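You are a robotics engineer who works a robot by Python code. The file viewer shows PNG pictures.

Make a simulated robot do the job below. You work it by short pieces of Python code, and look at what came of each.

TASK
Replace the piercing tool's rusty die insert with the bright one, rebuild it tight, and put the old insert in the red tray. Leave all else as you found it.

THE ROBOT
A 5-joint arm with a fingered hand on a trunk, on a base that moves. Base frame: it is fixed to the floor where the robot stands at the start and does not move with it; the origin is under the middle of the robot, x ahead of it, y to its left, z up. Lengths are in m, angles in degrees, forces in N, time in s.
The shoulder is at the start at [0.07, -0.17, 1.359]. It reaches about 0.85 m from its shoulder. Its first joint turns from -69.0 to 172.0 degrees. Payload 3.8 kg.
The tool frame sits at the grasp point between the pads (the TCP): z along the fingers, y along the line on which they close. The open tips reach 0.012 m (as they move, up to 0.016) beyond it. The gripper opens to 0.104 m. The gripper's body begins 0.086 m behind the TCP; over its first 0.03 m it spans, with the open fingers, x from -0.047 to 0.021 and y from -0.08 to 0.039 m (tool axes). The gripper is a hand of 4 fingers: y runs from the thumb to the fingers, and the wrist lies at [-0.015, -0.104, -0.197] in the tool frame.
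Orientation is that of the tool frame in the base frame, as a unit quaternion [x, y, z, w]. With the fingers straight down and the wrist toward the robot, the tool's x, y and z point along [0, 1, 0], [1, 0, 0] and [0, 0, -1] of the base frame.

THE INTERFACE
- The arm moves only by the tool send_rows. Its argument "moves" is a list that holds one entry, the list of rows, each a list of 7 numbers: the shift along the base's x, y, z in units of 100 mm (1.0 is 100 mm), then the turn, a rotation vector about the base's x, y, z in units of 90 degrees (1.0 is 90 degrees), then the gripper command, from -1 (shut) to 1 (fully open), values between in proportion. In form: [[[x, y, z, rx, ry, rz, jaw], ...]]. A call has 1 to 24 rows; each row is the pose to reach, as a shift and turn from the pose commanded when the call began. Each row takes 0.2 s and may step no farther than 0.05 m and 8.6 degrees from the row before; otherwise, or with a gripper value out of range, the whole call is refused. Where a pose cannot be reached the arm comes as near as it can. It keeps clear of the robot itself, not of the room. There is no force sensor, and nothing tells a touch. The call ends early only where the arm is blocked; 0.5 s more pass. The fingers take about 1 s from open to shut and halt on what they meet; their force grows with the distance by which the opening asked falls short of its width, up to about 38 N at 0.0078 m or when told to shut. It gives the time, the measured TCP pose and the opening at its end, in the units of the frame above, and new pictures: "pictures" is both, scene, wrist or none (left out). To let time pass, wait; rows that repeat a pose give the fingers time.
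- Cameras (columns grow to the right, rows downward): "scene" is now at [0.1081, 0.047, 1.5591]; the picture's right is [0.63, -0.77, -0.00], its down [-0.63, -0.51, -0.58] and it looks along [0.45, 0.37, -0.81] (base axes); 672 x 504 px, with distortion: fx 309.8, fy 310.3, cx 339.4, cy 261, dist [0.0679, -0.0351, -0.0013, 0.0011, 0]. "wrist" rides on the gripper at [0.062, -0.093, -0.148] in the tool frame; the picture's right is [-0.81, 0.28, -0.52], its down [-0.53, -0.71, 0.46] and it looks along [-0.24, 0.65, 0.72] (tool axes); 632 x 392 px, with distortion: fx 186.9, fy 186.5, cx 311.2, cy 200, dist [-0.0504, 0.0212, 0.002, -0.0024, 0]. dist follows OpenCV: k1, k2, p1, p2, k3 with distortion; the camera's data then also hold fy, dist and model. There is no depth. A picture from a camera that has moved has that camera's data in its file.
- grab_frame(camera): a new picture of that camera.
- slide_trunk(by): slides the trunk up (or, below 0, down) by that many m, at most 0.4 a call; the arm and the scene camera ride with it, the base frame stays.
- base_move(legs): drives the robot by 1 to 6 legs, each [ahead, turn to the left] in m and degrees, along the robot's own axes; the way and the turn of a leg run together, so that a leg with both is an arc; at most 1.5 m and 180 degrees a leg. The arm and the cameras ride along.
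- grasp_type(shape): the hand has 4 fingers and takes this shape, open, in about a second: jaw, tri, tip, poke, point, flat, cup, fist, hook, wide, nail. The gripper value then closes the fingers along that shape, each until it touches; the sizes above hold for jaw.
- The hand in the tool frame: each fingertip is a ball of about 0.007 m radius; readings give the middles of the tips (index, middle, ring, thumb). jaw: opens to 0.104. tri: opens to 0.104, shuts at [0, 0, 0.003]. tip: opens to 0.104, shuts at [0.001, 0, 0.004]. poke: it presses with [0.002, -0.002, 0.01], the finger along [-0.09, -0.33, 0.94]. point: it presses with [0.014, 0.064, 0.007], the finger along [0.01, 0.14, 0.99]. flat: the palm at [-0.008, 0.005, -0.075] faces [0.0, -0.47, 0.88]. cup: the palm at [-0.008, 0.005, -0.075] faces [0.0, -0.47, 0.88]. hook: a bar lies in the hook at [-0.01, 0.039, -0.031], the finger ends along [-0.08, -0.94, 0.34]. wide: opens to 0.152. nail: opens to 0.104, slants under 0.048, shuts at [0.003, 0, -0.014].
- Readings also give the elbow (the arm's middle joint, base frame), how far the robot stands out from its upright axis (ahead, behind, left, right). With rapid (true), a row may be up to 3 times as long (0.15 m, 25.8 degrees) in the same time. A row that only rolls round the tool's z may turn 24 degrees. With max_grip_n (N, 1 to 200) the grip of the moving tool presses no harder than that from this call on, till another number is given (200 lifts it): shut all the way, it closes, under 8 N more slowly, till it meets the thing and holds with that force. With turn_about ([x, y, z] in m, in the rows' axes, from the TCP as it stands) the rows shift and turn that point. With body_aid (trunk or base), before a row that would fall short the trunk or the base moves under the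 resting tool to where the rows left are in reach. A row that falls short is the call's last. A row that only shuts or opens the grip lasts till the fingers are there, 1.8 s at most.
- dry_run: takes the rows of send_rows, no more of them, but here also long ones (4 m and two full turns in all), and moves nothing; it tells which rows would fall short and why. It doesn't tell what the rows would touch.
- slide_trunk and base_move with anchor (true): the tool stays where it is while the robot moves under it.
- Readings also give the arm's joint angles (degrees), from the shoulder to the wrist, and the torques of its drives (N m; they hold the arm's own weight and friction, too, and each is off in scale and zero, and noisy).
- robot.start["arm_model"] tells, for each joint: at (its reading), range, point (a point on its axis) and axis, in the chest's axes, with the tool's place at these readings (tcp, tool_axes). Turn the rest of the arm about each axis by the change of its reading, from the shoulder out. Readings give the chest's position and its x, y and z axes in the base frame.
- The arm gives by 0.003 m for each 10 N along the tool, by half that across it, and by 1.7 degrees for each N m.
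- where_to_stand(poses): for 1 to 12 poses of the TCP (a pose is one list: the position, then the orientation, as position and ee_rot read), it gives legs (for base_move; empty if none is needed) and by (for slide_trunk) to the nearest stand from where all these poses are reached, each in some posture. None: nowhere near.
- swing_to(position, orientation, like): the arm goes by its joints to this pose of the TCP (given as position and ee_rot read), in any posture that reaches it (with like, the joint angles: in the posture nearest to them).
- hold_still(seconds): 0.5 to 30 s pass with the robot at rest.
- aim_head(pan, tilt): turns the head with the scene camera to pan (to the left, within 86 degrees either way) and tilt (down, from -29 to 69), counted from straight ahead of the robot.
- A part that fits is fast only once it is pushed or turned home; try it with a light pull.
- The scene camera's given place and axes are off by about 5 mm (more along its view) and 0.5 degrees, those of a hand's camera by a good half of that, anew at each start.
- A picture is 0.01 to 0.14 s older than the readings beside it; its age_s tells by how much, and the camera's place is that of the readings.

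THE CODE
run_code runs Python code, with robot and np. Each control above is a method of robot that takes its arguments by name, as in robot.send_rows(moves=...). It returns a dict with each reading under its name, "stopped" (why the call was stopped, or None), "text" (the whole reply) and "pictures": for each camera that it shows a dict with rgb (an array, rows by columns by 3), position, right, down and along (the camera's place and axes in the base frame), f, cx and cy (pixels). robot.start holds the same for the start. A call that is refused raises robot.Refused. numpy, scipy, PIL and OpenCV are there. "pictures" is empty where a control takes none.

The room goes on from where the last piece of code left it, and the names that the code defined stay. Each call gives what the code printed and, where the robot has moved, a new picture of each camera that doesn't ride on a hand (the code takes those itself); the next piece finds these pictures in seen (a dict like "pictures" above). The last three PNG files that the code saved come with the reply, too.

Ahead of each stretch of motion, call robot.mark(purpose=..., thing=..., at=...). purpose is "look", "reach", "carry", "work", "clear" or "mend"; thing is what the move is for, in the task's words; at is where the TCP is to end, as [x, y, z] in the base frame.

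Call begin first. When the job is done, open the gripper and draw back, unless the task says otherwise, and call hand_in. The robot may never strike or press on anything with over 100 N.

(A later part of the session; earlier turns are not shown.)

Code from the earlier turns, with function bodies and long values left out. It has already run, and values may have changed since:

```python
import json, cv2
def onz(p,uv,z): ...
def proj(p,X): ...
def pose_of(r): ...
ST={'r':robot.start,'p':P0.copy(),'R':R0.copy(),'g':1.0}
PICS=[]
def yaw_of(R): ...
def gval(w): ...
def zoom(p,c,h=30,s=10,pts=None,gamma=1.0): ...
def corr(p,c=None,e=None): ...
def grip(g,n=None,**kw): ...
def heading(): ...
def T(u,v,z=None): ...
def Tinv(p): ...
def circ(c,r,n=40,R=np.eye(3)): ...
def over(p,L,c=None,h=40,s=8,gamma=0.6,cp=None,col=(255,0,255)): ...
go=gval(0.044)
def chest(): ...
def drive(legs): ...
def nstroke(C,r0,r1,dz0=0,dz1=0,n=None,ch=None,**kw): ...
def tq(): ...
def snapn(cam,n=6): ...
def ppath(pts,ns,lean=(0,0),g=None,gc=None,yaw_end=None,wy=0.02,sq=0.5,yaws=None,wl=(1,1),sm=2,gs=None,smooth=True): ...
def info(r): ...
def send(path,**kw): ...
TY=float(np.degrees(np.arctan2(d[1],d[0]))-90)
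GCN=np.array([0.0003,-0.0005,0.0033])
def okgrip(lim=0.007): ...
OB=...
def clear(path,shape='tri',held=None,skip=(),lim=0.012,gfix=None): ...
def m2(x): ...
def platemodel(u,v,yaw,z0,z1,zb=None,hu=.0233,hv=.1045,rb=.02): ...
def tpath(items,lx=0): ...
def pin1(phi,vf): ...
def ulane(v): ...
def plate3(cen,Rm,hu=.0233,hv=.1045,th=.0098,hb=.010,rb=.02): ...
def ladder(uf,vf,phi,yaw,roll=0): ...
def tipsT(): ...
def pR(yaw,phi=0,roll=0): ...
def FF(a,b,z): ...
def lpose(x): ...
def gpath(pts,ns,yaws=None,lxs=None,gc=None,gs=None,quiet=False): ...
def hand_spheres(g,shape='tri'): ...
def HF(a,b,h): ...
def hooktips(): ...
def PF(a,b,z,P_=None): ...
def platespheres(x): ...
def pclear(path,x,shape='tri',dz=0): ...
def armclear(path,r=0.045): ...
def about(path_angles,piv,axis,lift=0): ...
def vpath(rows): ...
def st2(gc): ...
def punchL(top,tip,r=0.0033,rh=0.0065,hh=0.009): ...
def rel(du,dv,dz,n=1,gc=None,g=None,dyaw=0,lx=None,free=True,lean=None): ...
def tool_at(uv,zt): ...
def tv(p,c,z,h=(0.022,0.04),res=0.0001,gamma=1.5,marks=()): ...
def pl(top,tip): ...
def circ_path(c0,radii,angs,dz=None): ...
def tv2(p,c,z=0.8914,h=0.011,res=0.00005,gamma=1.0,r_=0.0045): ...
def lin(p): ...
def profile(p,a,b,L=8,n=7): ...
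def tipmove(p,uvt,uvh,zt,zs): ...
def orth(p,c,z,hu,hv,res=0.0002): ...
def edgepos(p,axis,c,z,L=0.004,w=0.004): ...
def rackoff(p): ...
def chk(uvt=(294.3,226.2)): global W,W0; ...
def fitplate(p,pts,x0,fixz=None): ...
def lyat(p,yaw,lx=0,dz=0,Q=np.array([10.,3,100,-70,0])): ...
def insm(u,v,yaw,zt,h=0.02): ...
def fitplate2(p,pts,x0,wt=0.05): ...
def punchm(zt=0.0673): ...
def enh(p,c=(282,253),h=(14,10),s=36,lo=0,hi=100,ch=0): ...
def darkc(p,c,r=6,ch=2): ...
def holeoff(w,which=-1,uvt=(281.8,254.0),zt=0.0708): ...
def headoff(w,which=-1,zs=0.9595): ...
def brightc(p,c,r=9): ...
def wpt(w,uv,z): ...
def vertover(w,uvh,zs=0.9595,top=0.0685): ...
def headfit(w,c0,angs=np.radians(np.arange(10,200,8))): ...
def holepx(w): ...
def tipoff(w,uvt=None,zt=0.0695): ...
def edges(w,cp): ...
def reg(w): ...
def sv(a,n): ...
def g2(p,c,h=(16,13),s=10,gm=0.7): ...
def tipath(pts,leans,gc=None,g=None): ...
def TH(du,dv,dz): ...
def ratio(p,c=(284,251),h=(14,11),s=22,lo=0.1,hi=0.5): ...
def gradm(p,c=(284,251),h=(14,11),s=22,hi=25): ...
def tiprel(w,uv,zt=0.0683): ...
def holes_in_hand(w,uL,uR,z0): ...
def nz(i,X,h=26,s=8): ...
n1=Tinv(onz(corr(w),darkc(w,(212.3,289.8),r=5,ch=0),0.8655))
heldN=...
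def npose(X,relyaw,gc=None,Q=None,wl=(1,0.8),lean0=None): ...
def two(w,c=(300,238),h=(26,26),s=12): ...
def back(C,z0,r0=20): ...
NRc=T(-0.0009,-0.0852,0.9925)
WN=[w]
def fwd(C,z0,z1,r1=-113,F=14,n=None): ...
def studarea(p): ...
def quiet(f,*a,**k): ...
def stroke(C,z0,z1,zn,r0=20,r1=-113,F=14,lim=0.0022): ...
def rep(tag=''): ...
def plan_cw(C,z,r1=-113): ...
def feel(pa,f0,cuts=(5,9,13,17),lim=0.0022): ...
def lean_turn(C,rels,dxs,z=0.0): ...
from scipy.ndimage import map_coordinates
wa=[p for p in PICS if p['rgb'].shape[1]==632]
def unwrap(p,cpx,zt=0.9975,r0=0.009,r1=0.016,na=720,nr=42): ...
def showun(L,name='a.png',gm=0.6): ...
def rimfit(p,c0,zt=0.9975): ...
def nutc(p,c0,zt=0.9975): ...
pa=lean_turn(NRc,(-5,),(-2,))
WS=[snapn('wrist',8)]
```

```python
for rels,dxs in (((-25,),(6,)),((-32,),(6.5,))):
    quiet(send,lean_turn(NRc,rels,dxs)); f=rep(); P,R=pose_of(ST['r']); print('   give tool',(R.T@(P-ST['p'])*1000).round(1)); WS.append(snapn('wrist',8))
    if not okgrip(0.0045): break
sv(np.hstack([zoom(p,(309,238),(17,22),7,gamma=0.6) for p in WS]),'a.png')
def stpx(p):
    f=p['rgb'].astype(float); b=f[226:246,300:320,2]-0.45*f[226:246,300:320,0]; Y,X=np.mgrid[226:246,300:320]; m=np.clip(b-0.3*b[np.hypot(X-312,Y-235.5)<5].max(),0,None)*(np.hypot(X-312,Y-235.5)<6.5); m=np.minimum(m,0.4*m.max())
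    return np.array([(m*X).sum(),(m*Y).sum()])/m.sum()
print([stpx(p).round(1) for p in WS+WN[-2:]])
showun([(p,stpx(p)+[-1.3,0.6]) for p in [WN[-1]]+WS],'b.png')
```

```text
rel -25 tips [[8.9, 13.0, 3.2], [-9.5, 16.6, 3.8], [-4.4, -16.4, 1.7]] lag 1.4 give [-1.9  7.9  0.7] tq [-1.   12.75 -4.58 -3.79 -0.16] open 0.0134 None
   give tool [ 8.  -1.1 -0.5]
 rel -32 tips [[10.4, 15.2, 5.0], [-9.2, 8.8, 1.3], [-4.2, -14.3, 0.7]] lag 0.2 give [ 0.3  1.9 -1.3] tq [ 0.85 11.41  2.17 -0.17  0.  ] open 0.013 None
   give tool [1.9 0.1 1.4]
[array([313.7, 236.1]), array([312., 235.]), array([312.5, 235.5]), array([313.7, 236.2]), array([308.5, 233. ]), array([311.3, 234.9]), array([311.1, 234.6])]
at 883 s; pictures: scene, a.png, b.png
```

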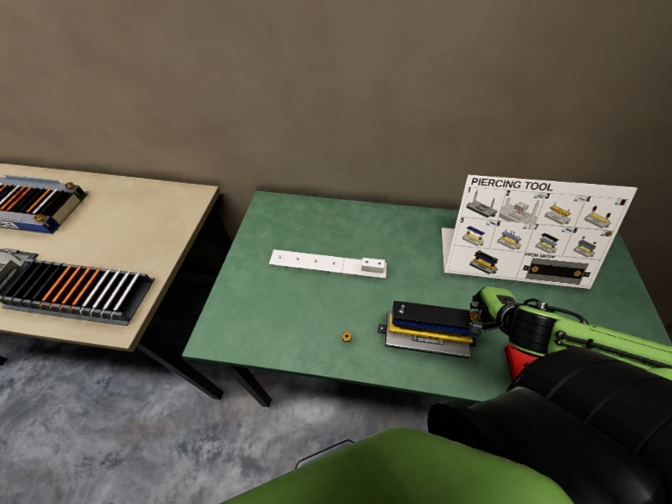

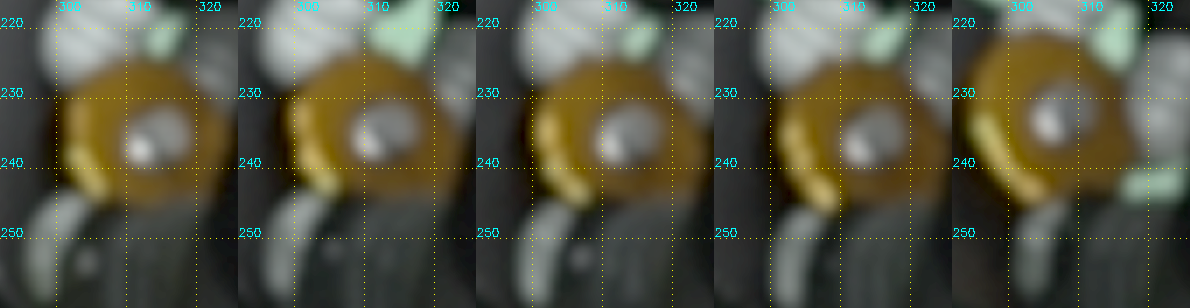

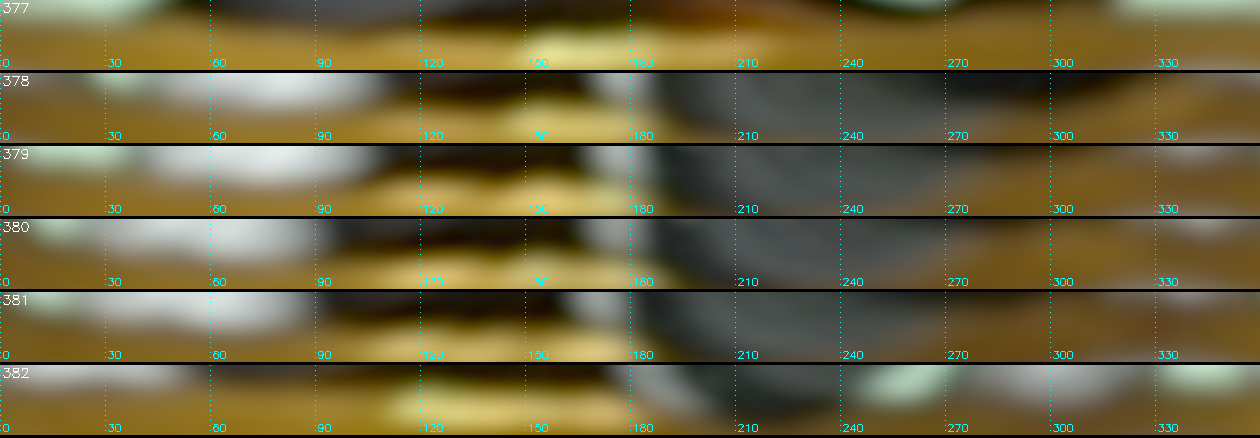

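```python
robot.mark(purpose="clear",thing="brass nut",at=[float(x) for x in T(0.003,-0.07,1.033)])
quiet(send,[(ST['p'],ST['R'],go)])
OB['nutR']=('c',-0.0007,-0.0857,0.0145,0.982,0.999)
r=ppath([T(0.0,-0.087,1.012),T(0.003,-0.07,1.03)],[2,2],lean=(0,-1),gc=GCN,yaw_end=TY-12); info(r); clear(r['path'],lim=0.02)
assert np.abs(r['t']).max()<6
send(r['path']); w=snapn('wrist',12); WR_T=w
sv(zoom(w,proj(corr(w),T(-0.0007,-0.0857,0.99))[0],(40,36),10,gamma=0.6),'a.png')
robot.mark(purpose="reach",thing="brass nut",at=[float(x) for x in T(-0.0396,0.2171,0.864)])
drive([[0,(TY+45.5-heading())*1.02]]); st2(GCN); print(heading()-TY,Tinv(chest()[0]))
r=ppath([T(0.03,0.15,1.025),T(-0.02,0.21,0.96),T(n1[0],n1[1],0.905),T(n1[0],n1[1],0.882)],[2,3,2,2],lean=(0,0),gc=GCN,g=go); info(r); clear(r['path'],lim=0.03); armclear(r['path'])
```

```text
yaw [ -3.  -5.  -7.  -9. -12.] 
lean [2.1 2.2 2.7 3.6 4.6] end [-4.55  0.23] [-42.  63. 122. -61.  93.] rot 3.3 step 0.012
clearances mm: {'nutR/thumb': (np.float64(7.1), 0), 'nutR/finger': (np.float64(8.5), 0), 'black/thumb': (np.float64(8.5), 0), 'black/finger': (np.float64(9.1), 0), 'pilR/thumb': (np.float64(16.9), 0), 'pilR/finger': (np.float64(17.3), 0), 'studR/thumb': (np.float64(17.8), 1), 'studR/finger': (np.float64(18.2), 0)}
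t 885.8 p [0.4851 0.271  1.0316] yaw 3.41 lean [-4.46 -0.05] err [-0.4 -1.8 -1.7] open 0.044 q [-41.8  62.6 121.7 -61.   92.3] tq [ 1.23 10.73  3.55  0.    0.04] chest [-0.0402, 0.3541, 1.4852] hd 44.41 stopped None
t 887.3 p [0.4873 0.4278 1.0308] yaw 20.45 lean [-4.54  0.09] err [ 0.5 -0.3 -2.6] open 0.044 q [-41.8  62.6 121.6 -60.8  92.1] tq [-0.26 11.39  3.64  0.19  0.09] chest [-0.0402, 0.3537, 1.4852] hd 61.32 stopped None
sync shift [ 0.3 -0.3 -2. ] spread [0.1 0.3 0.6] meas-cmd [ 0.2  0.  -0.6] rot [-0.17 -0.04  0.02]
AT [0.0461 0.0788 1.0275] yaw 4.9 lean [-4.5  0.1] tips [ 8.5 28.9  4.2] [-9.  29.4  3.5] [ -0.4 -29.8   3.3] give [ 0.2 -0.  -0.6] F [-0.   0.5 -5.8]
45.8113005081761 [-0.4817  0.1481  1.4847]
yaw [ 5.  7. 10. 15. 21. 25. 28. 30. 31. 31.] 
lean [4.5 4.8 4.5 2.7 1.7 1.  0.1 0.3 0.  0. ] end [-0.02 -0.02] [-21.  16.  99. -43.  25.] rot 5.3 step 0.037
clearances mm: {'nut1/thumb': (np.float64(13.9), 8), 'nut1/finger': (np.float64(16.5), 8), 'studL/thumb': (np.float64(18.2), 0), 'table/finger': (np.float64(20.8), 8), 'table/thumb': (np.float64(21.8), 8)}
forearm (np.float64(0.1018), 'black', 8)
at 887 s; pictures: scene, a.png
```

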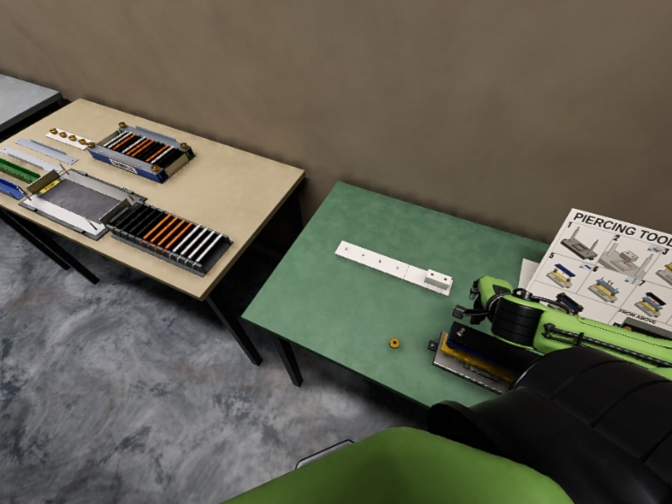

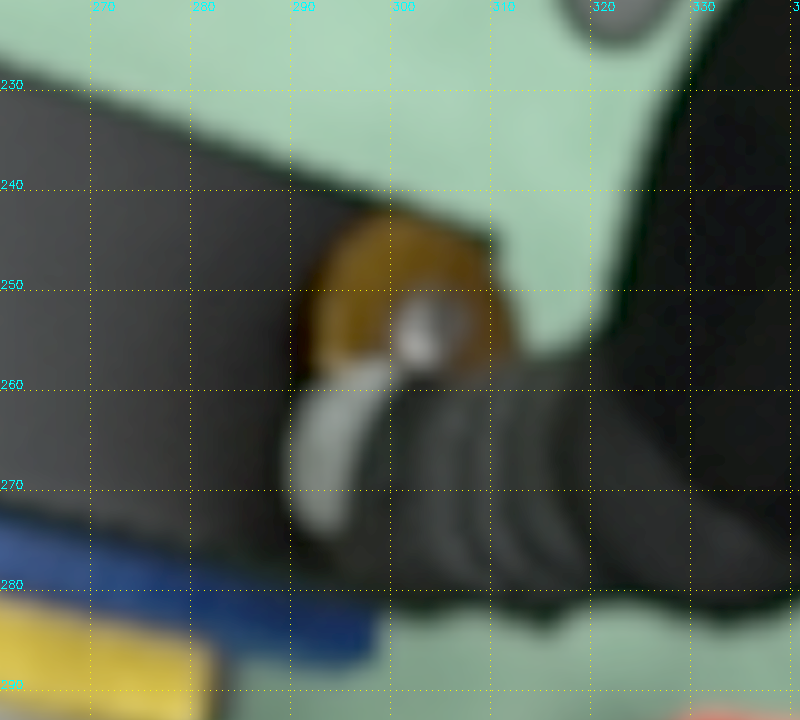

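```python
send(r['path']); st2(GCN)
w=snapn('wrist',6); N1=T(n1[0],n1[1],0.865)
sv(over(w,[circ(N1,0.0137),circ(N1,0.004)],h=(40,36),s=10,gamma=0.8),'a.png')
```

```text
t 889.7 p [0.3704 0.5374 0.8857] yaw 46.82 lean [-0.1  -0.57] err [ 2.5 -1.1  0.4] open 0.044 q [-20.9  16.2  99.5 -43.6  25. ] tq [1.07 6.14 5.79 0.65 0.18] chest [-0.0406, 0.3545, 1.4852] hd 61.29 stopped None
AT [-0.0375  0.2153  0.8824] yaw 31.3 lean [-0.1 -0.6] tips [ 8.5 28.9  4.2] [-9.  29.4  3.5] [ -0.4 -29.8   3.3] give [ 2.1 -1.7  0.4] F [-8.4  3.7  0.6]
at 890 s; pictures: scene, a.png
```

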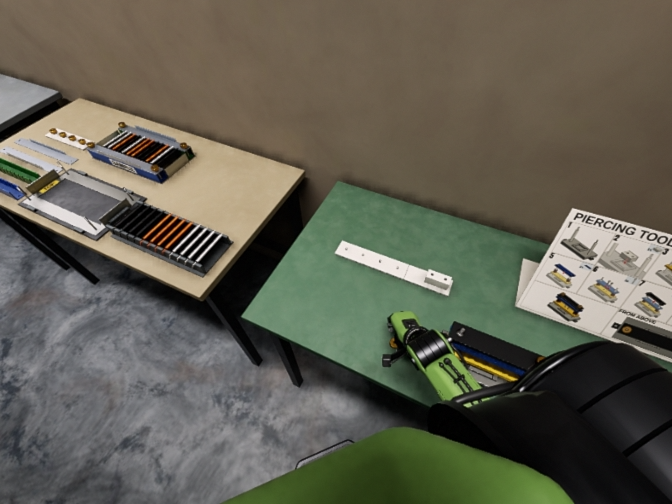

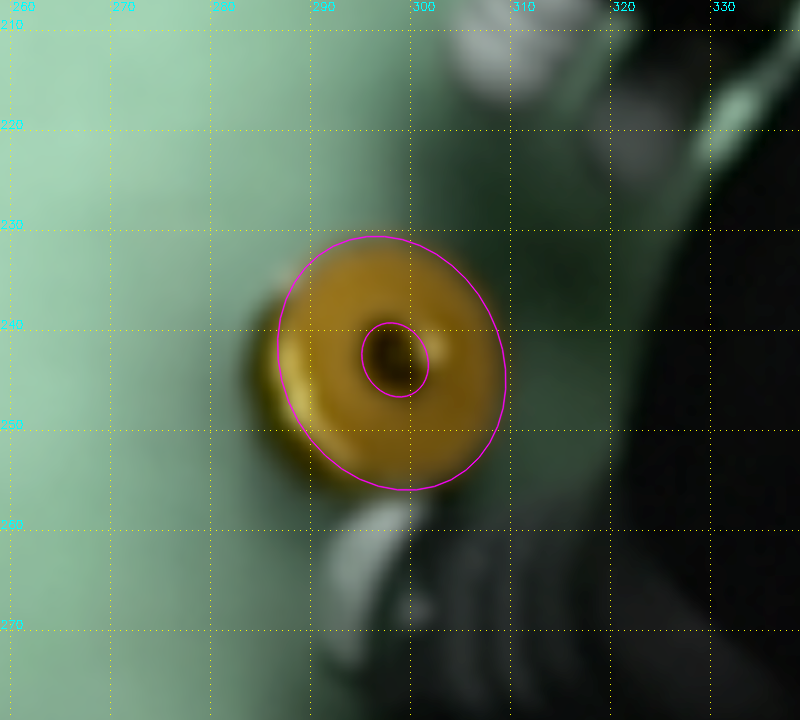

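```python
pa=rel(-0.7,0.7,-21.4,n=3,gc=GCN); send(pa); st2(GCN); t0=tq()
grip(-1,14); st2(GCN)
w=snapn('wrist',6); sv(zoom(w,(310,238),(30,28),12,gamma=0.7),'a.png')
NL=T(0.0005,0.0855,0.9925)
for dz in (0.0,0.008,0.02,0.04):
    s=nstroke(NL,30,-106,dz,dz,gc=GCN); print(dz,'rel',(s['y']-heading()).round(0)); print(' lx',s['t'][:,0].round(1)); print(' ly',s['t'][:,1].round(1))
```

```text
yaw 31.8 lean [-0. -0.] q [-20.  15.  94. -39.  23.]
t 891.2 p [0.3683 0.5373 0.8639] yaw 47.44 lean [ 0.24 -0.34] err [ 1.2 -1.7 -0. ] open 0.044 q [-19.8  15.   94.2 -39.2  23.4] tq [0.98 5.43 5.96 0.74 0.11] chest [-0.0403, 0.3543, 1.4852] hd 61.29 stopped None
AT [-0.0396  0.2158  0.8606] yaw 31.9 lean [ 0.2 -0.3] tips [ 8.5 28.9  4.2] [-9.  29.4  3.5] [ -0.4 -29.8   3.3] give [ 0.7 -2.  -0. ] F [-9.   3.6  1.5]
t 893.9 p [0.3684 0.5374 0.864 ] yaw 47.44 lean [ 0.13 -0.3 ] err [ 1.3 -1.6  0.1] open 0.0173 q [-19.8  15.   94.2 -39.2  23.4] tq [1.17 5.24 6.19 0.68 0.03] chest [-0.0403, 0.3544, 1.4852] hd 61.29 stopped None
[[0.0087, 0.015, 0.0041], [-0.0089, 0.0145, 0.0042], [-0.0247, -0.0034, -0.0659], [-0.0005, -0.0186, 0.0027]]
AT [-0.0395  0.2159  0.8607] yaw 31.9 lean [ 0.1 -0.3] tips [ 8.7 15.   4.1] [-8.9 14.5  4.2] [ -0.5 -18.6   2.7] give [ 0.8 -1.9  0.1] F [-0.1 -0.6  1. ]
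0.0 rel [  30.   22.   14.    6.   -2.  -10.  -18.  -26.  -34.  -42.  -50.  -58.  -66.  -74.  -82.  -90.  -98. -106.]
 lx [-5.4 -3.4 -2.2 -1.5 -1.1 -1.  -0.9 -0.6 -0.2  0.5  1.2  2.1  2.9  3.5  4.1  4.3  4.4  4.1]
 ly [-6.6 -4.9 -3.7 -2.8 -2.1 -1.6 -1.2 -0.9 -0.7 -0.5 -0.3 -0.1 -0.   0.   0.  -0.  -0.1 -0.1]
0.008 rel [  30.   22.   14.    6.   -2.  -10.  -18.  -26.  -34.  -42.  -50.  -58.  -66.  -74.  -82.  -90.  -98. -106.]
 lx [-2.1 -0.3  0.5  0.7  0.4  0.  -0.3 -0.5 -0.4  0.   0.7  1.5  2.3  3.   3.5  3.8  3.9  3.6]
 ly [-4.  -2.9 -2.3 -1.8 -1.4 -1.  -0.7 -0.5 -0.3 -0.2 -0.1 -0.   0.   0.1  0.1  0.  -0.  -0.1]
0.02 rel [  30.   22.   14.    6.   -2.  -10.  -18.  -26.  -34.  -42.  -50.  -58.  -66.  -74.  -82.  -90.  -98. -106.]
 lx [ 6.6  5.6  4.5  3.4  2.3  1.2  0.2 -0.4 -0.7 -0.5 -0.   0.7  1.4  2.1  2.6  3.   3.2  3. ]
 ly [-11.5  -9.2  -7.3  -5.7  -4.4  -3.3  -2.4  -1.7  -1.2  -0.9  -0.6  -0.3  -0.1   0.2   0.3   0.5   0.7   1. ]
0.04 rel [  30.   22.   14.    6.   -2.  -10.  -18.  -26.  -34.  -42.  -50.  -58.  -66.  -74.  -82.  -90.  -98. -106.]
 lx [11.3  9.4  7.8  6.1  4.4  2.6  0.9 -0.5 -1.3 -1.6 -1.4 -0.9 -0.2  0.5  1.1  1.7  2.1  2.5]
 ly [-21.4 -18.6 -15.5 -12.7 -10.   -7.5  -5.4  -3.8  -2.6  -1.7  -1.   -0.3   0.5   1.2   2.    3.    4.1   5.6]
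at 894 s; pictures: scene, a.png
```

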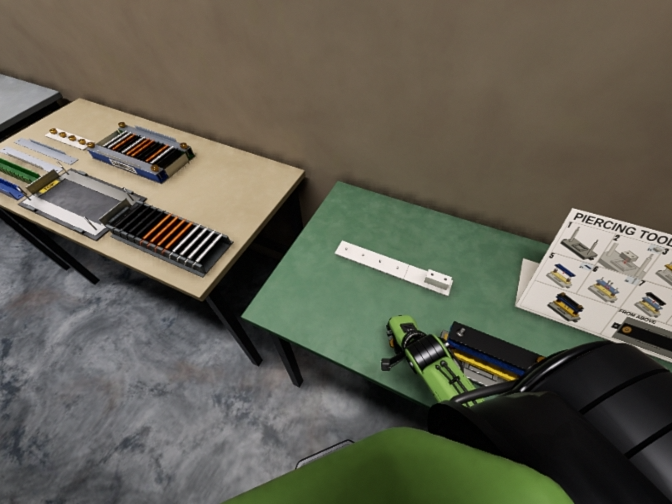

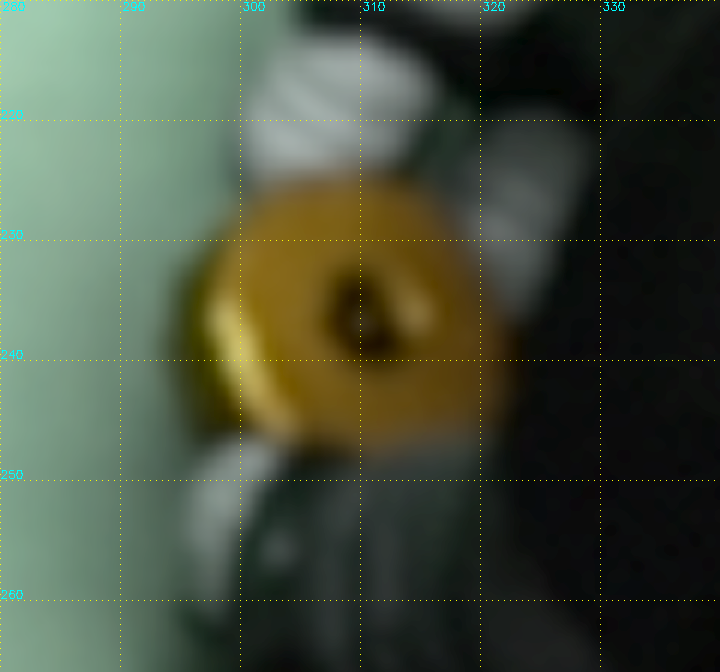

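```python
GN=tool_at((310.3,236.6),-0.0007); GN[2]=0.0033; GNB=GN+[0,0,0.0075]; print(GN)
del OB['nut1']
robot.mark(purpose="carry",thing="brass nut",at=[float(x) for x in T(0.0005,0.0855,1.002)])
r=ppath([T(-0.039,0.213,0.90),T(-0.028,0.19,0.985),T(-0.012,0.14,1.03),T(0.0003,0.086,1.032)],[2,3,2,3],lean=(-0.8,-1.5),gc=GN,g=-1,yaw_end=heading()-33); info(r); clear(r['path'],held=heldN,gfix=gval(0.02),lim=0.03); armclear(r['path'])
assert np.abs(r['t']).max()<4
send(r['path'],max_grip_n=14); st2(GN)
w=snapn('wrist',8); SL=T(0.0005,0.0855,1.001); w_ref=w
def twoL(w,c=(296,240),h=(26,26),s=12): return over(w,[circ(SL,0.004),circ(SL-[0,0,0.0195],0.0085)]+platemodel(0,0,-0.4,0.9814,0.9815)[:-2],c=c,h=h,s=s,gamma=0.6)
sv(twoL(w,h=(40,32),s=13),'a.png')
```

```text
[0.0002 0.0001 0.0033]
yaw [32. 32. 31. 29. 27. 24. 20. 15. 13. 12. 13.] 
lean [0.  0.3 0.4 0.8 1.1 1.1 1.7 2.7 2.5 2.5 2.4] end [-1.08 -2.09] [-46.  63. 128. -62.  87.] rot 4.9 step 0.035
clearances mm: {'table/HELD': (np.float64(9.2), 0), 'table/finger': (np.float64(9.3), 0), 'table/thumb': (np.float64(10.2), 0), 'studL/HELD': (np.float64(21.2), 9), 'studL/finger': (np.float64(24.6), 9), 'studL/thumb': (np.float64(24.6), 9)}
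forearm (np.float64(0.1004), 'black', 0)
t 896.5 p [0.4391 0.4226 1.0367] yaw 28.43 lean [-1.05 -2.44] err [-1.7  0.   1.4] open 0.017 q [-46.4  63.5 128.7 -62.7  87.1] tq [ 0.47  9.49  3.98 -0.02  0.1 ] chest [-0.0406, 0.3545, 1.4852] hd 61.29 stopped None
AT [-0.0014  0.0865  1.0334] yaw 12.9 lean [-1.1 -2.4] tips [ 9.3 14.   3.5] [-8.9 14.5  4.2] [  0.3 -17.7   3.3] give [-1.7  0.5  1.4] F [ 6.1 -1.7  2.6]
at 897 s; pictures: scene, a.png
```

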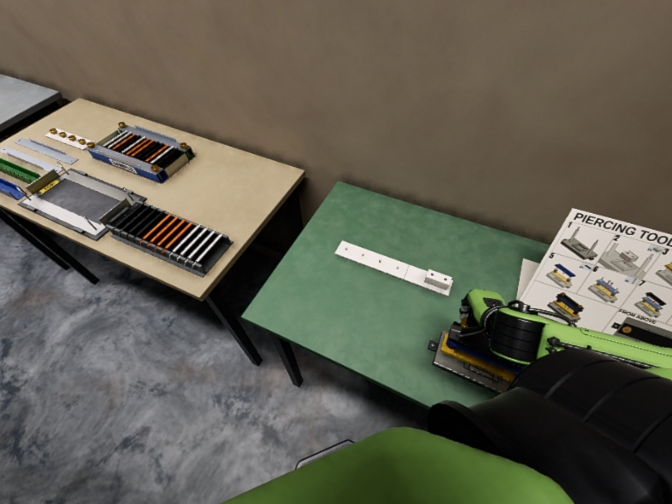

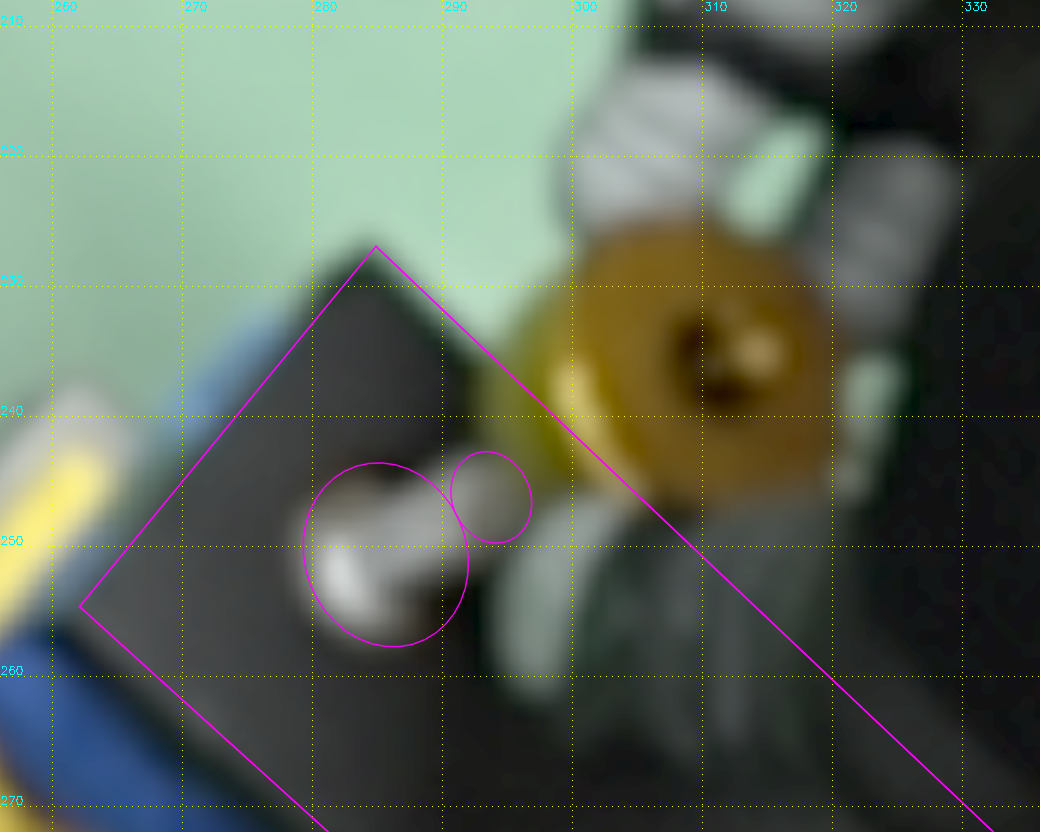

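```python
GN=tool_at((310.7,236.1),-0.0007); GN[2]=0.0033; GNB=GN+[0,0,0.0075]; print(GN)
pa=[];Q=None
for z,ry in ((1.017,-32),(1.009,-31),(1.003,-30)):
    s=npose(T(0.0012,0.0857,z),ry,Q=Q); Q=s['Q'][0]; pa.append((s['P'][0],s['R'][0],-1.)); print(s['t'].round(1))
send(pa,max_grip_n=14); st2(GNB); t0=tq()
w=snapn('wrist',8)
sv(np.hstack([twoL(w_ref,c=(288,242),h=(30,26),s=10),twoL(w,c=(296,236),h=(30,26),s=10)]),'a.png')
```

```text
[-0.      0.0008  0.0033]
[[-0.4  0.2]]
[[-0.4  0.1]]
[[-0.4  0.1]]
t 897.5 p [0.4416 0.4224 1.0147] yaw 31.33 lean [-0.27 -0.24] err [0.5 0.2 0.9] open 0.0188 q [-46.3  60.9 123.7 -54.3  83.8] tq [-0.56 10.48  3.9   0.28  0.13] chest [-0.0401, 0.3543, 1.4852] hd 61.29 stopped None
AT [0.0017 0.0857 1.0039] yaw 15.8 lean [-0.3 -0.2] tips [ 9.2 14.7  3.8] [-8.9 14.5  4.2] [ -0.1 -18.7   2.8] give [0.5 0.  0.9] F [ 5.4 -1.6  2. ]
at 898 s; pictures: scene, a.png
```

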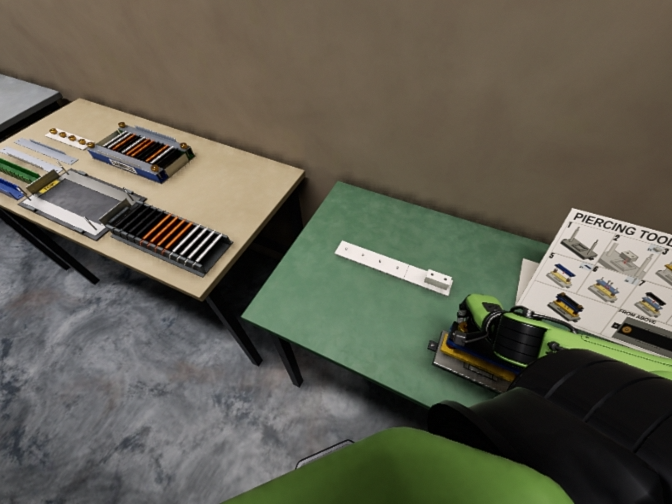

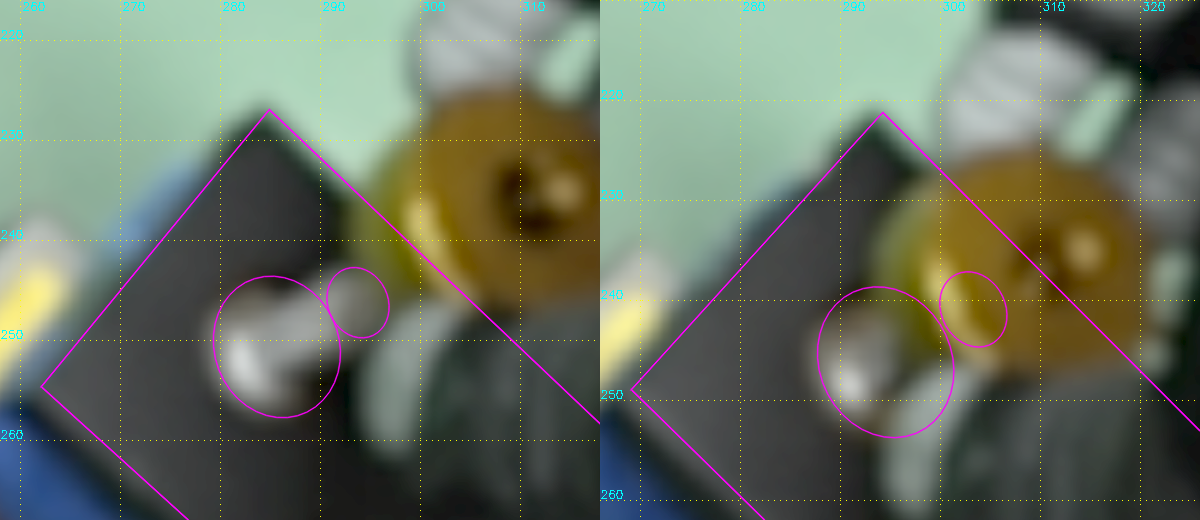

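```python
CX=np.array([0.0007,0.0859]); pa=[];Q=None
for z,ry in ((1.0015,-29),(0.9985,-28),(0.9955,-27)):
    s=npose(T(*CX,z),ry,Q=Q); Q=s['Q'][0]; pa.append((s['P'][0],s['R'][0],-1.))
send(pa,max_grip_n=14); st2(GNB); P,R=pose_of(ST['r'])
if (P+R@GNB)[2]<0.9975:
    pa=[]
    for z,ry in ((0.9922,-26),(0.989,-25)):
        s=npose(T(*CX,z),ry,Q=Q); Q=s['Q'][0]; pa.append((s['P'][0],s['R'][0],-1.))
    send(pa,max_grip_n=14); st2(GNB)
w=snapn('wrist',8)
sv(twoL(w,c=(302,236),h=(30,26),s=14),'a.png')
```

```text
t 898.6 p [0.4406 0.4226 1.0066] yaw 34.21 lean [-0.32 -0.35] err [0.  0.3 0.3] open 0.0181 q [-45.9  59.2 122.1 -51.2  79.7] tq [-0.85  9.58  5.08  0.56  0.1 ] chest [-0.0395, 0.3552, 1.4848] hd 61.28 stopped None
AT [0.0008 0.0861 0.9958] yaw 18.7 lean [-0.3 -0.4] tips [ 9.2 14.7  3.8] [-8.9 14.5  4.2] [ -0.1 -18.7   2.8] give [0.1 0.3 0.3] F [-3.3 -0.5  1.6]
t 899.4 p [0.4407 0.4211 1.0012] yaw 36.26 lean [-0.46 -0.41] err [ 0.1 -1.1  1.4] open 0.0187 q [-45.8  58.6 120.6 -48.5  77.4] tq [-1.5   9.76  4.18  0.92  0.12] chest [-0.0412, 0.3538, 1.4843] hd 61.29 stopped None
AT [0.0005 0.0847 0.9904] yaw 20.8 lean [-0.5 -0.4] tips [ 9.2 14.2  4.2] [-8.9 14.5  4.2] [  0.  -18.5   3. ] give [-0.2 -1.1  1.4] F [-2.4  2.2 -4.9]
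at 899 s; pictures: scene, a.png
```

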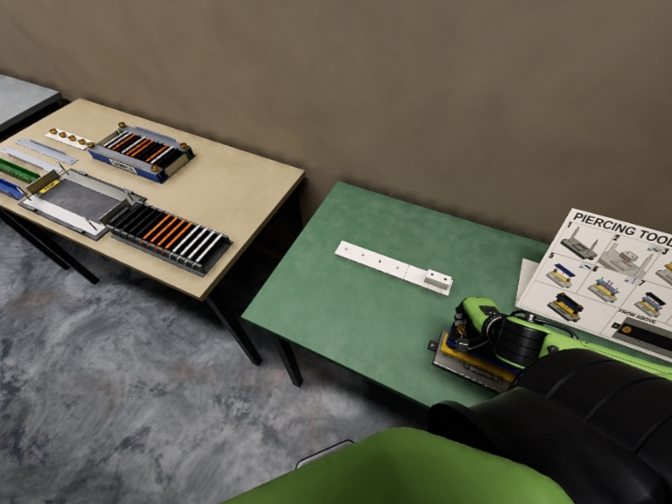

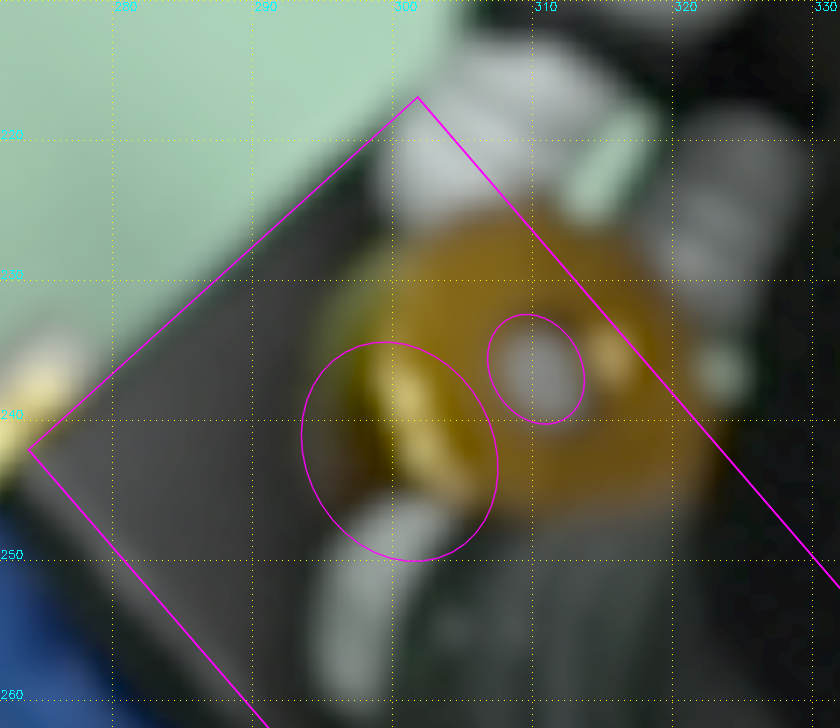

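```python
robot.mark(purpose="work",thing="brass nut",at=[float(x) for x in T(0.0005,0.0855,0.9925)])
NLc=T(0.0005,0.0857,0.9925)
pa=[];Q=None
for ry in np.linspace(-25,-106,11)[1:]:
    s=npose(T(0.0006,0.0858,0.9893),ry,Q=Q); Q=s['Q'][0]; pa.append((s['P'][0],s['R'][0],-1.))
quiet(send,pa,max_grip_n=14); rep('start')
assert okgrip()
quiet(send,[(ST['p'],ST['R'],go)]); quiet(back,NLc,0.0045,23); WN=[snapn('wrist',8)]; TOT=81
for z0,z1,zn in ((0.004,0.0035,0.004),(0.0035,0.003,0.0035),(0.003,0.0025,0.003),(0.0026,0.0021,0.0025)):
    if not stroke(NLc,z0,z1,zn,r0=23,r1=-106): break
    TOT+=129
print(TOT)
sv(np.hstack([zoom(p,(309,237),(13,17),9,gamma=0.6) for p in WN[-5:]]),'a.png')
```

```text
start rel -106 tips [[9.2, 14.2, 4.2], [-9.4, 15.4, 2.6], [0.0, -18.5, 3.0]] lag -0.1 give [-0.  -1.5  0.7] tq [3.62 6.14 5.59 0.78 0.17] open 0.0178 None
tips0 [[9.6, 14.8, 3.9], [-9.4, 14.1, 4.8], [1.0, -19.4, 2.8]] tips1 [[8.7, 13.7, 3.3], [-9.4, 13.0, 2.7], [-0.3, -19.0, 2.8]] yaw lag 0.0 z 0.9962 tq4 0.25 None
tips0 [[9.2, 15.2, 3.3], [-8.2, 13.5, 3.9], [-0.3, -19.2, 2.9]] tips1 [[8.0, 13.8, 3.8], [-8.6, 11.7, 2.6], [-0.7, -19.5, 2.6]] yaw lag 0.0 z 0.9950 tq4 0.15 None
tips0 [[8.6, 12.9, 5.2], [-9.0, 13.1, 2.8], [0.2, -19.9, 2.4]] tips1 [[8.6, 12.9, 5.2], [-8.7, 11.8, 3.5], [0.2, -19.9, 2.4]] yaw lag -0.0 z 0.9959 tq4 0.16 None
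tips0 [[9.0, 14.2, 3.4], [-7.7, 12.5, 4.2], [-1.4, -20.6, 3.2]] tips1 [[9.3, 12.6, 3.7], [-9.8, 11.3, 4.3], [-0.9, -20.1, 3.6]] yaw lag 0.1 z 0.9943 tq4 0.16 None
597
at 949 s; pictures: scene, a.png
```

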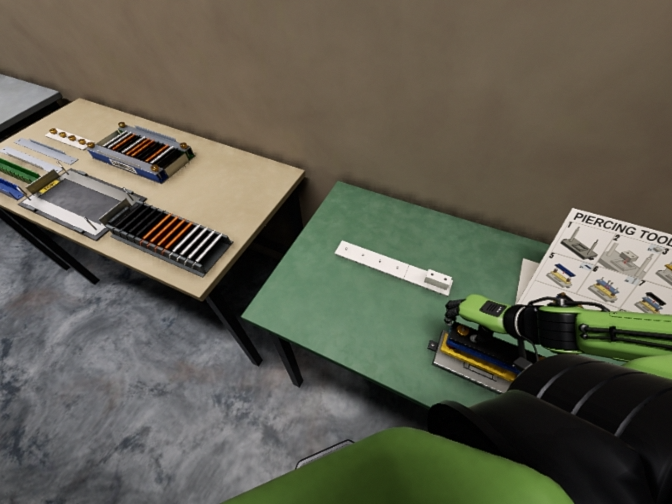

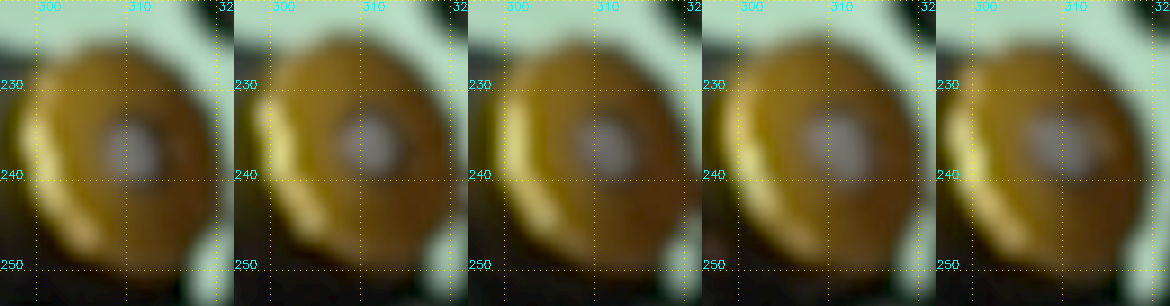

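```python
for z in (0.0021,0.0017,0.0013,0.001,0.0007):
    if not stroke(NLc,z+0.0002,z,z+0.0002,r0=23,r1=-106): break
    TOT+=129
print(TOT)
sv(np.hstack([zoom(p,(309,237),(13,17),9,gamma=0.6) for p in WN[-5:]]),'a.png')
```

```text
tips0 [[10.5, 14.0, 4.1], [-8.8, 12.7, 4.6], [-0.8, -20.6, 3.5]] tips1 [[9.3, 13.1, 2.8], [-9.6, 12.2, 3.4], [-2.3, -20.1, 2.9]] yaw lag -0.2 z 0.9929 tq4 0.20 None
tips0 [[8.4, 14.1, 4.6], [-8.6, 14.8, 3.8], [-0.3, -19.8, 3.0]] tips1 [[10.0, 12.3, 4.0], [-9.3, 12.7, 2.9], [-2.3, -19.6, 3.7]] yaw lag -0.1 z 0.9945 tq4 0.24 None
tips0 [[9.6, 15.7, 4.2], [-9.0, 15.5, 3.3], [0.4, -17.9, 3.4]] tips1 [[9.1, 15.7, 2.3], [-8.5, 13.4, 2.7], [0.4, -17.9, 3.4]] yaw lag -0.1 z 0.9941 tq4 0.23 None
tips0 [[10.0, 14.1, 4.9], [-8.9, 13.8, 4.2], [0.1, -18.4, 2.7]] tips1 [[9.2, 14.1, 5.5], [-9.0, 12.6, 3.0], [-0.1, -20.5, 2.8]] yaw lag -0.2 z 0.9931 tq4 0.22 None
tips0 [[8.4, 13.5, 3.7], [-8.8, 14.1, 4.1], [0.5, -19.5, 3.0]] tips1 [[8.4, 13.5, 3.7], [-8.2, 13.8, 4.2], [0.5, -19.5, 3.0]] yaw lag -0.2 z 0.9937 tq4 0.23 None
1242
at 1001 s; pictures: scene, a.png
```

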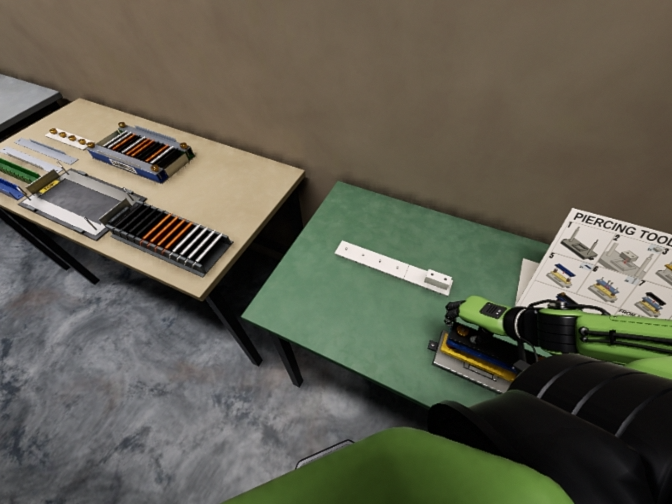

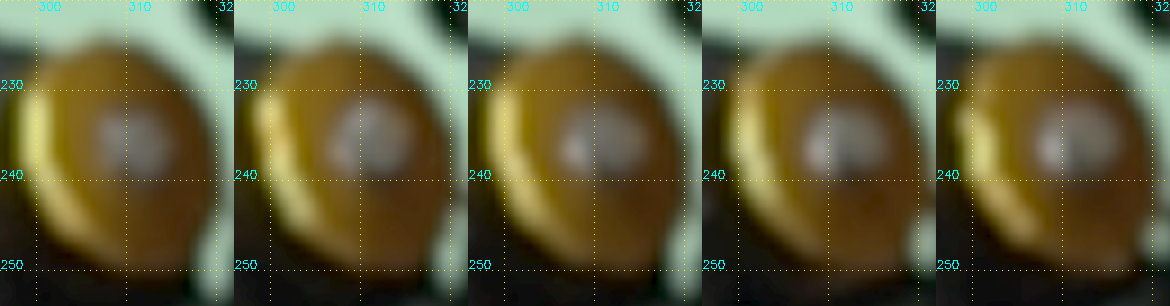

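```python
ok=stroke(NLc,0.0006,0.0003,0.0004,r0=23,r1=-106)
if ok:
    TOT+=129
    quiet(grip,-1,16); f0=rep('closed'); pa=plan_cw(NLc,0.0,-106); print(len(pa)); rest,hit=feel(pa,f0,cuts=(6,10,13,16))
w=snapn('wrist',8); sv(zoom(w,(310,238),(30,28),12,gamma=0.6),'a.png')
```

```text
tips0 [[8.5, 14.0, 4.0], [-8.6, 15.3, 4.0], [0.1, -21.1, 3.2]] tips1 [[9.2, 13.1, 3.5], [-8.0, 13.5, 3.1], [-0.2, -19.9, 4.7]] yaw lag -0.1 z 0.9929 tq4 0.19 None
closed rel 23 tips [[8.9, 14.0, 3.6], [-8.7, 14.5, 4.0], [-0.1, -19.7, 3.6]] lag -0.1 give [-0.5 -0.5  0.7] tq [ 2.09 10.08  2.12  0.23  0.06] open 0.0166 None
16
 rel -25 tips [[8.9, 14.0, 3.6], [-9.0, 14.3, 3.5], [-0.9, -19.1, 3.3]] lag -0.1 give [ 0.2 -0.7 -0.2] tq [ 0.24  9.96  3.6  -0.09  0.02] open 0.0167 None
 rel -58 tips [[8.9, 13.4, 4.9], [-9.0, 14.3, 3.5], [-3.8, -18.7, 2.9]] lag 0.0 give [ 0.6 -0.8 -0.2] tq [ 0.08 10.97  3.47 -0.52  0.14] open 0.0154 None
RESISTANCE
at 1016 s; pictures: scene, a.png
```

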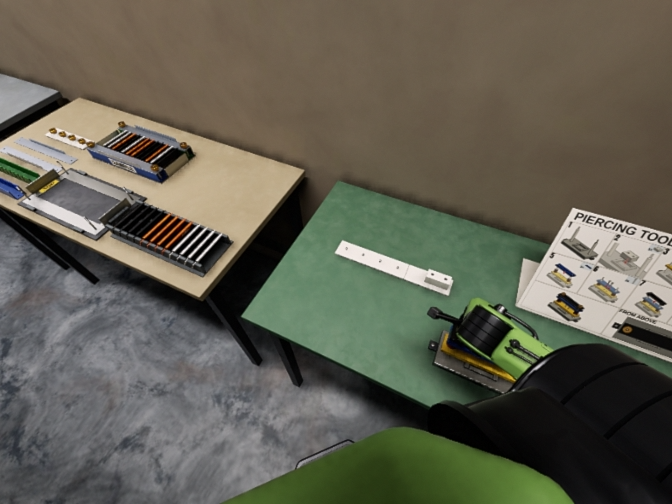

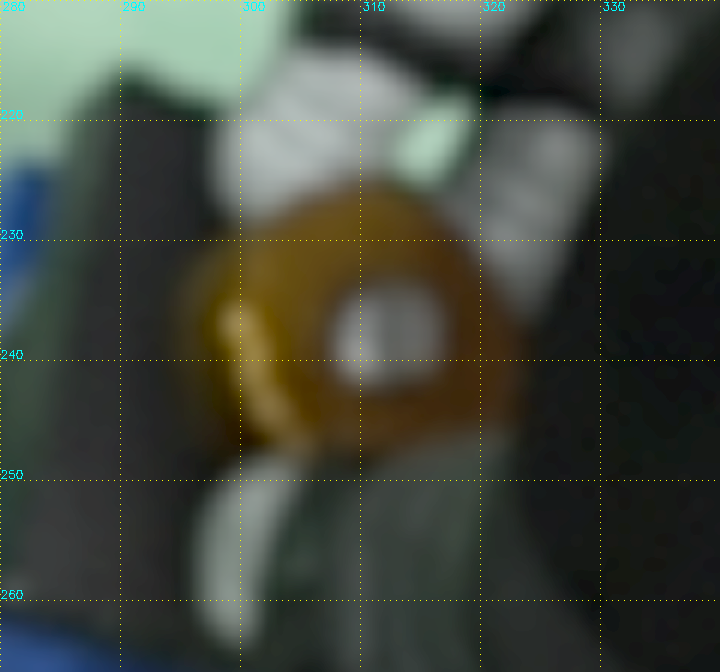

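```python
quiet(send,[(ST['p'],ST['R'],go)])
pa=lean_turn(NLc,np.linspace(-58,-18,6)[1:],np.linspace(0,-2,6)[1:]); quiet(send,pa); WS=[snapn('wrist',12)]
quiet(grip,-1,30); rep('closed'); WS.append(snapn('wrist',12))
if okgrip(0.0045):
    for rels,dxs in (((-25,-31),(1.5,4.5)),((-37,),(6,))):
        quiet(send,lean_turn(NLc,rels,dxs)); f=rep(); P,R=pose_of(ST['r']); print('   give tool',(R.T@(P-ST['p'])*1000).round(1)); WS.append(snapn('wrist',12))
        if not okgrip(0.0045): break
sv(np.hstack([zoom(p,(309,238),(20,22),7,gamma=0.6) for p in WS]),'a.png')
print([stpx(p).round(1) for p in WS])
showun([(p,stpx(p)+[-1.3,0.6]) for p in WS],'b.png')
```

```text
closed rel -18 tips [[9.0, 13.9, 3.5], [-10.3, 14.3, 3.2], [0.5, -17.4, 3.5]] lag -0.1 give [-1.3 -0.9 -0.5] tq [ 0.56 10.26  3.51  0.32  0.09] open 0.0184 None
 rel -31 tips [[8.0, 15.0, 4.5], [-11.1, 14.2, 3.5], [-1.7, -17.1, 2.4]] lag 0.6 give [-3.   4.9 -0.1] tq [-0.02 12.18  0.36 -1.96 -0.1 ] open 0.0144 None
   give tool [ 5.5 -1.6  0.1]
 rel -37 tips [[9.1, 14.4, 3.8], [-9.6, 13.0, 2.9], [-1.7, -17.1, 2.4]] lag 0.5 give [-1.1  4.   0. ] tq [-0.81 13.03  1.21 -1.41 -0.01] open 0.0139 None
   give tool [ 4.1 -0.4 -0. ]
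[array([312.5, 237.4]), array([311.9, 236.7]), array([311.2, 236.8]), array([310.1, 235.7])]
at 1022 s; pictures: scene, a.png, b.png
```

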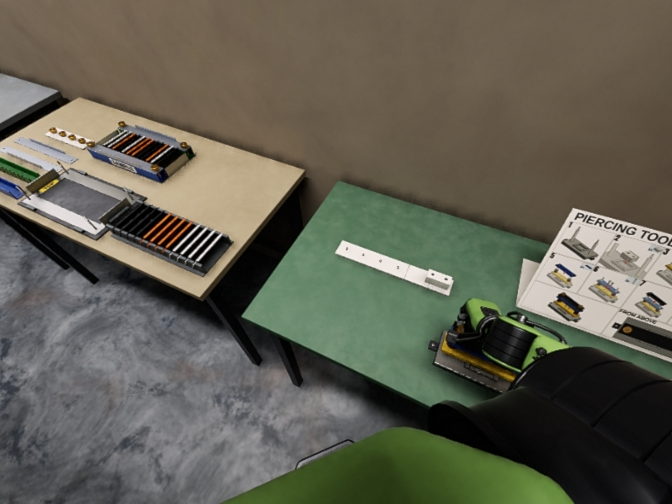

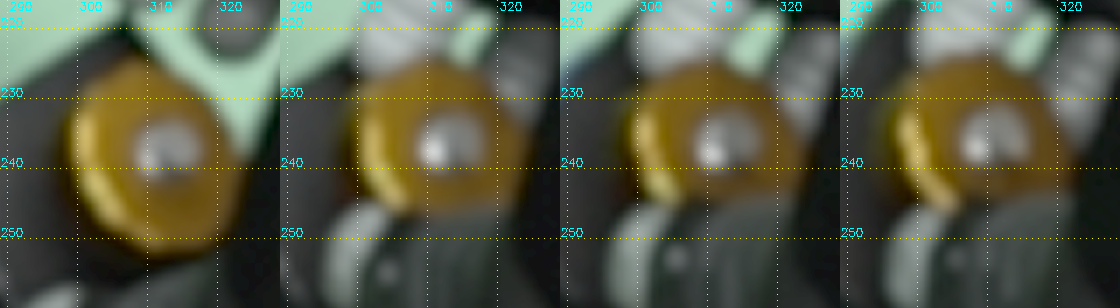

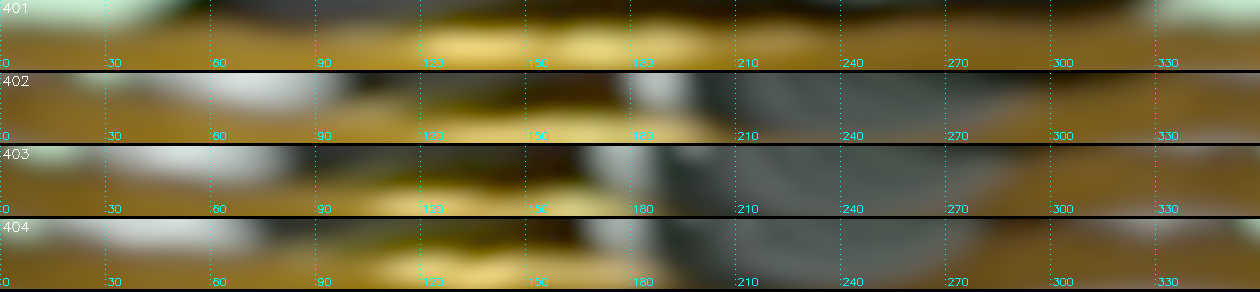

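```python
quiet(send,lean_turn(NLc,(-43,),(7.5,))); f=rep(); P,R=pose_of(ST['r']); print('   give tool',(R.T@(P-ST['p'])*1000).round(1)); WS.append(snapn('wrist',12))
sv(np.hstack([zoom(p,(309,238),(17,22),7,gamma=0.6) for p in WS]),'a.png')
showun([(p,stpx(p)+[-1.0,0.6]) for p in WS]+[(PICS[21],(359.5,343.5)),(PICS[23],(297.5,245.5)),(PICS[24],(308.5,237))],'b.png')
```

```text
rel -43 tips [[9.1, 14.2, 3.2], [-8.0, 12.8, 2.9], [-2.2, -17.2, 2.8]] lag 0.7 give [-0.   5.6  0.3] tq [-0.27 12.3   0.91 -1.71  0.04] open 0.0138 None
   give tool [ 5.6  0.3 -0.3]
at 1022 s; pictures: scene, a.png, b.png
```

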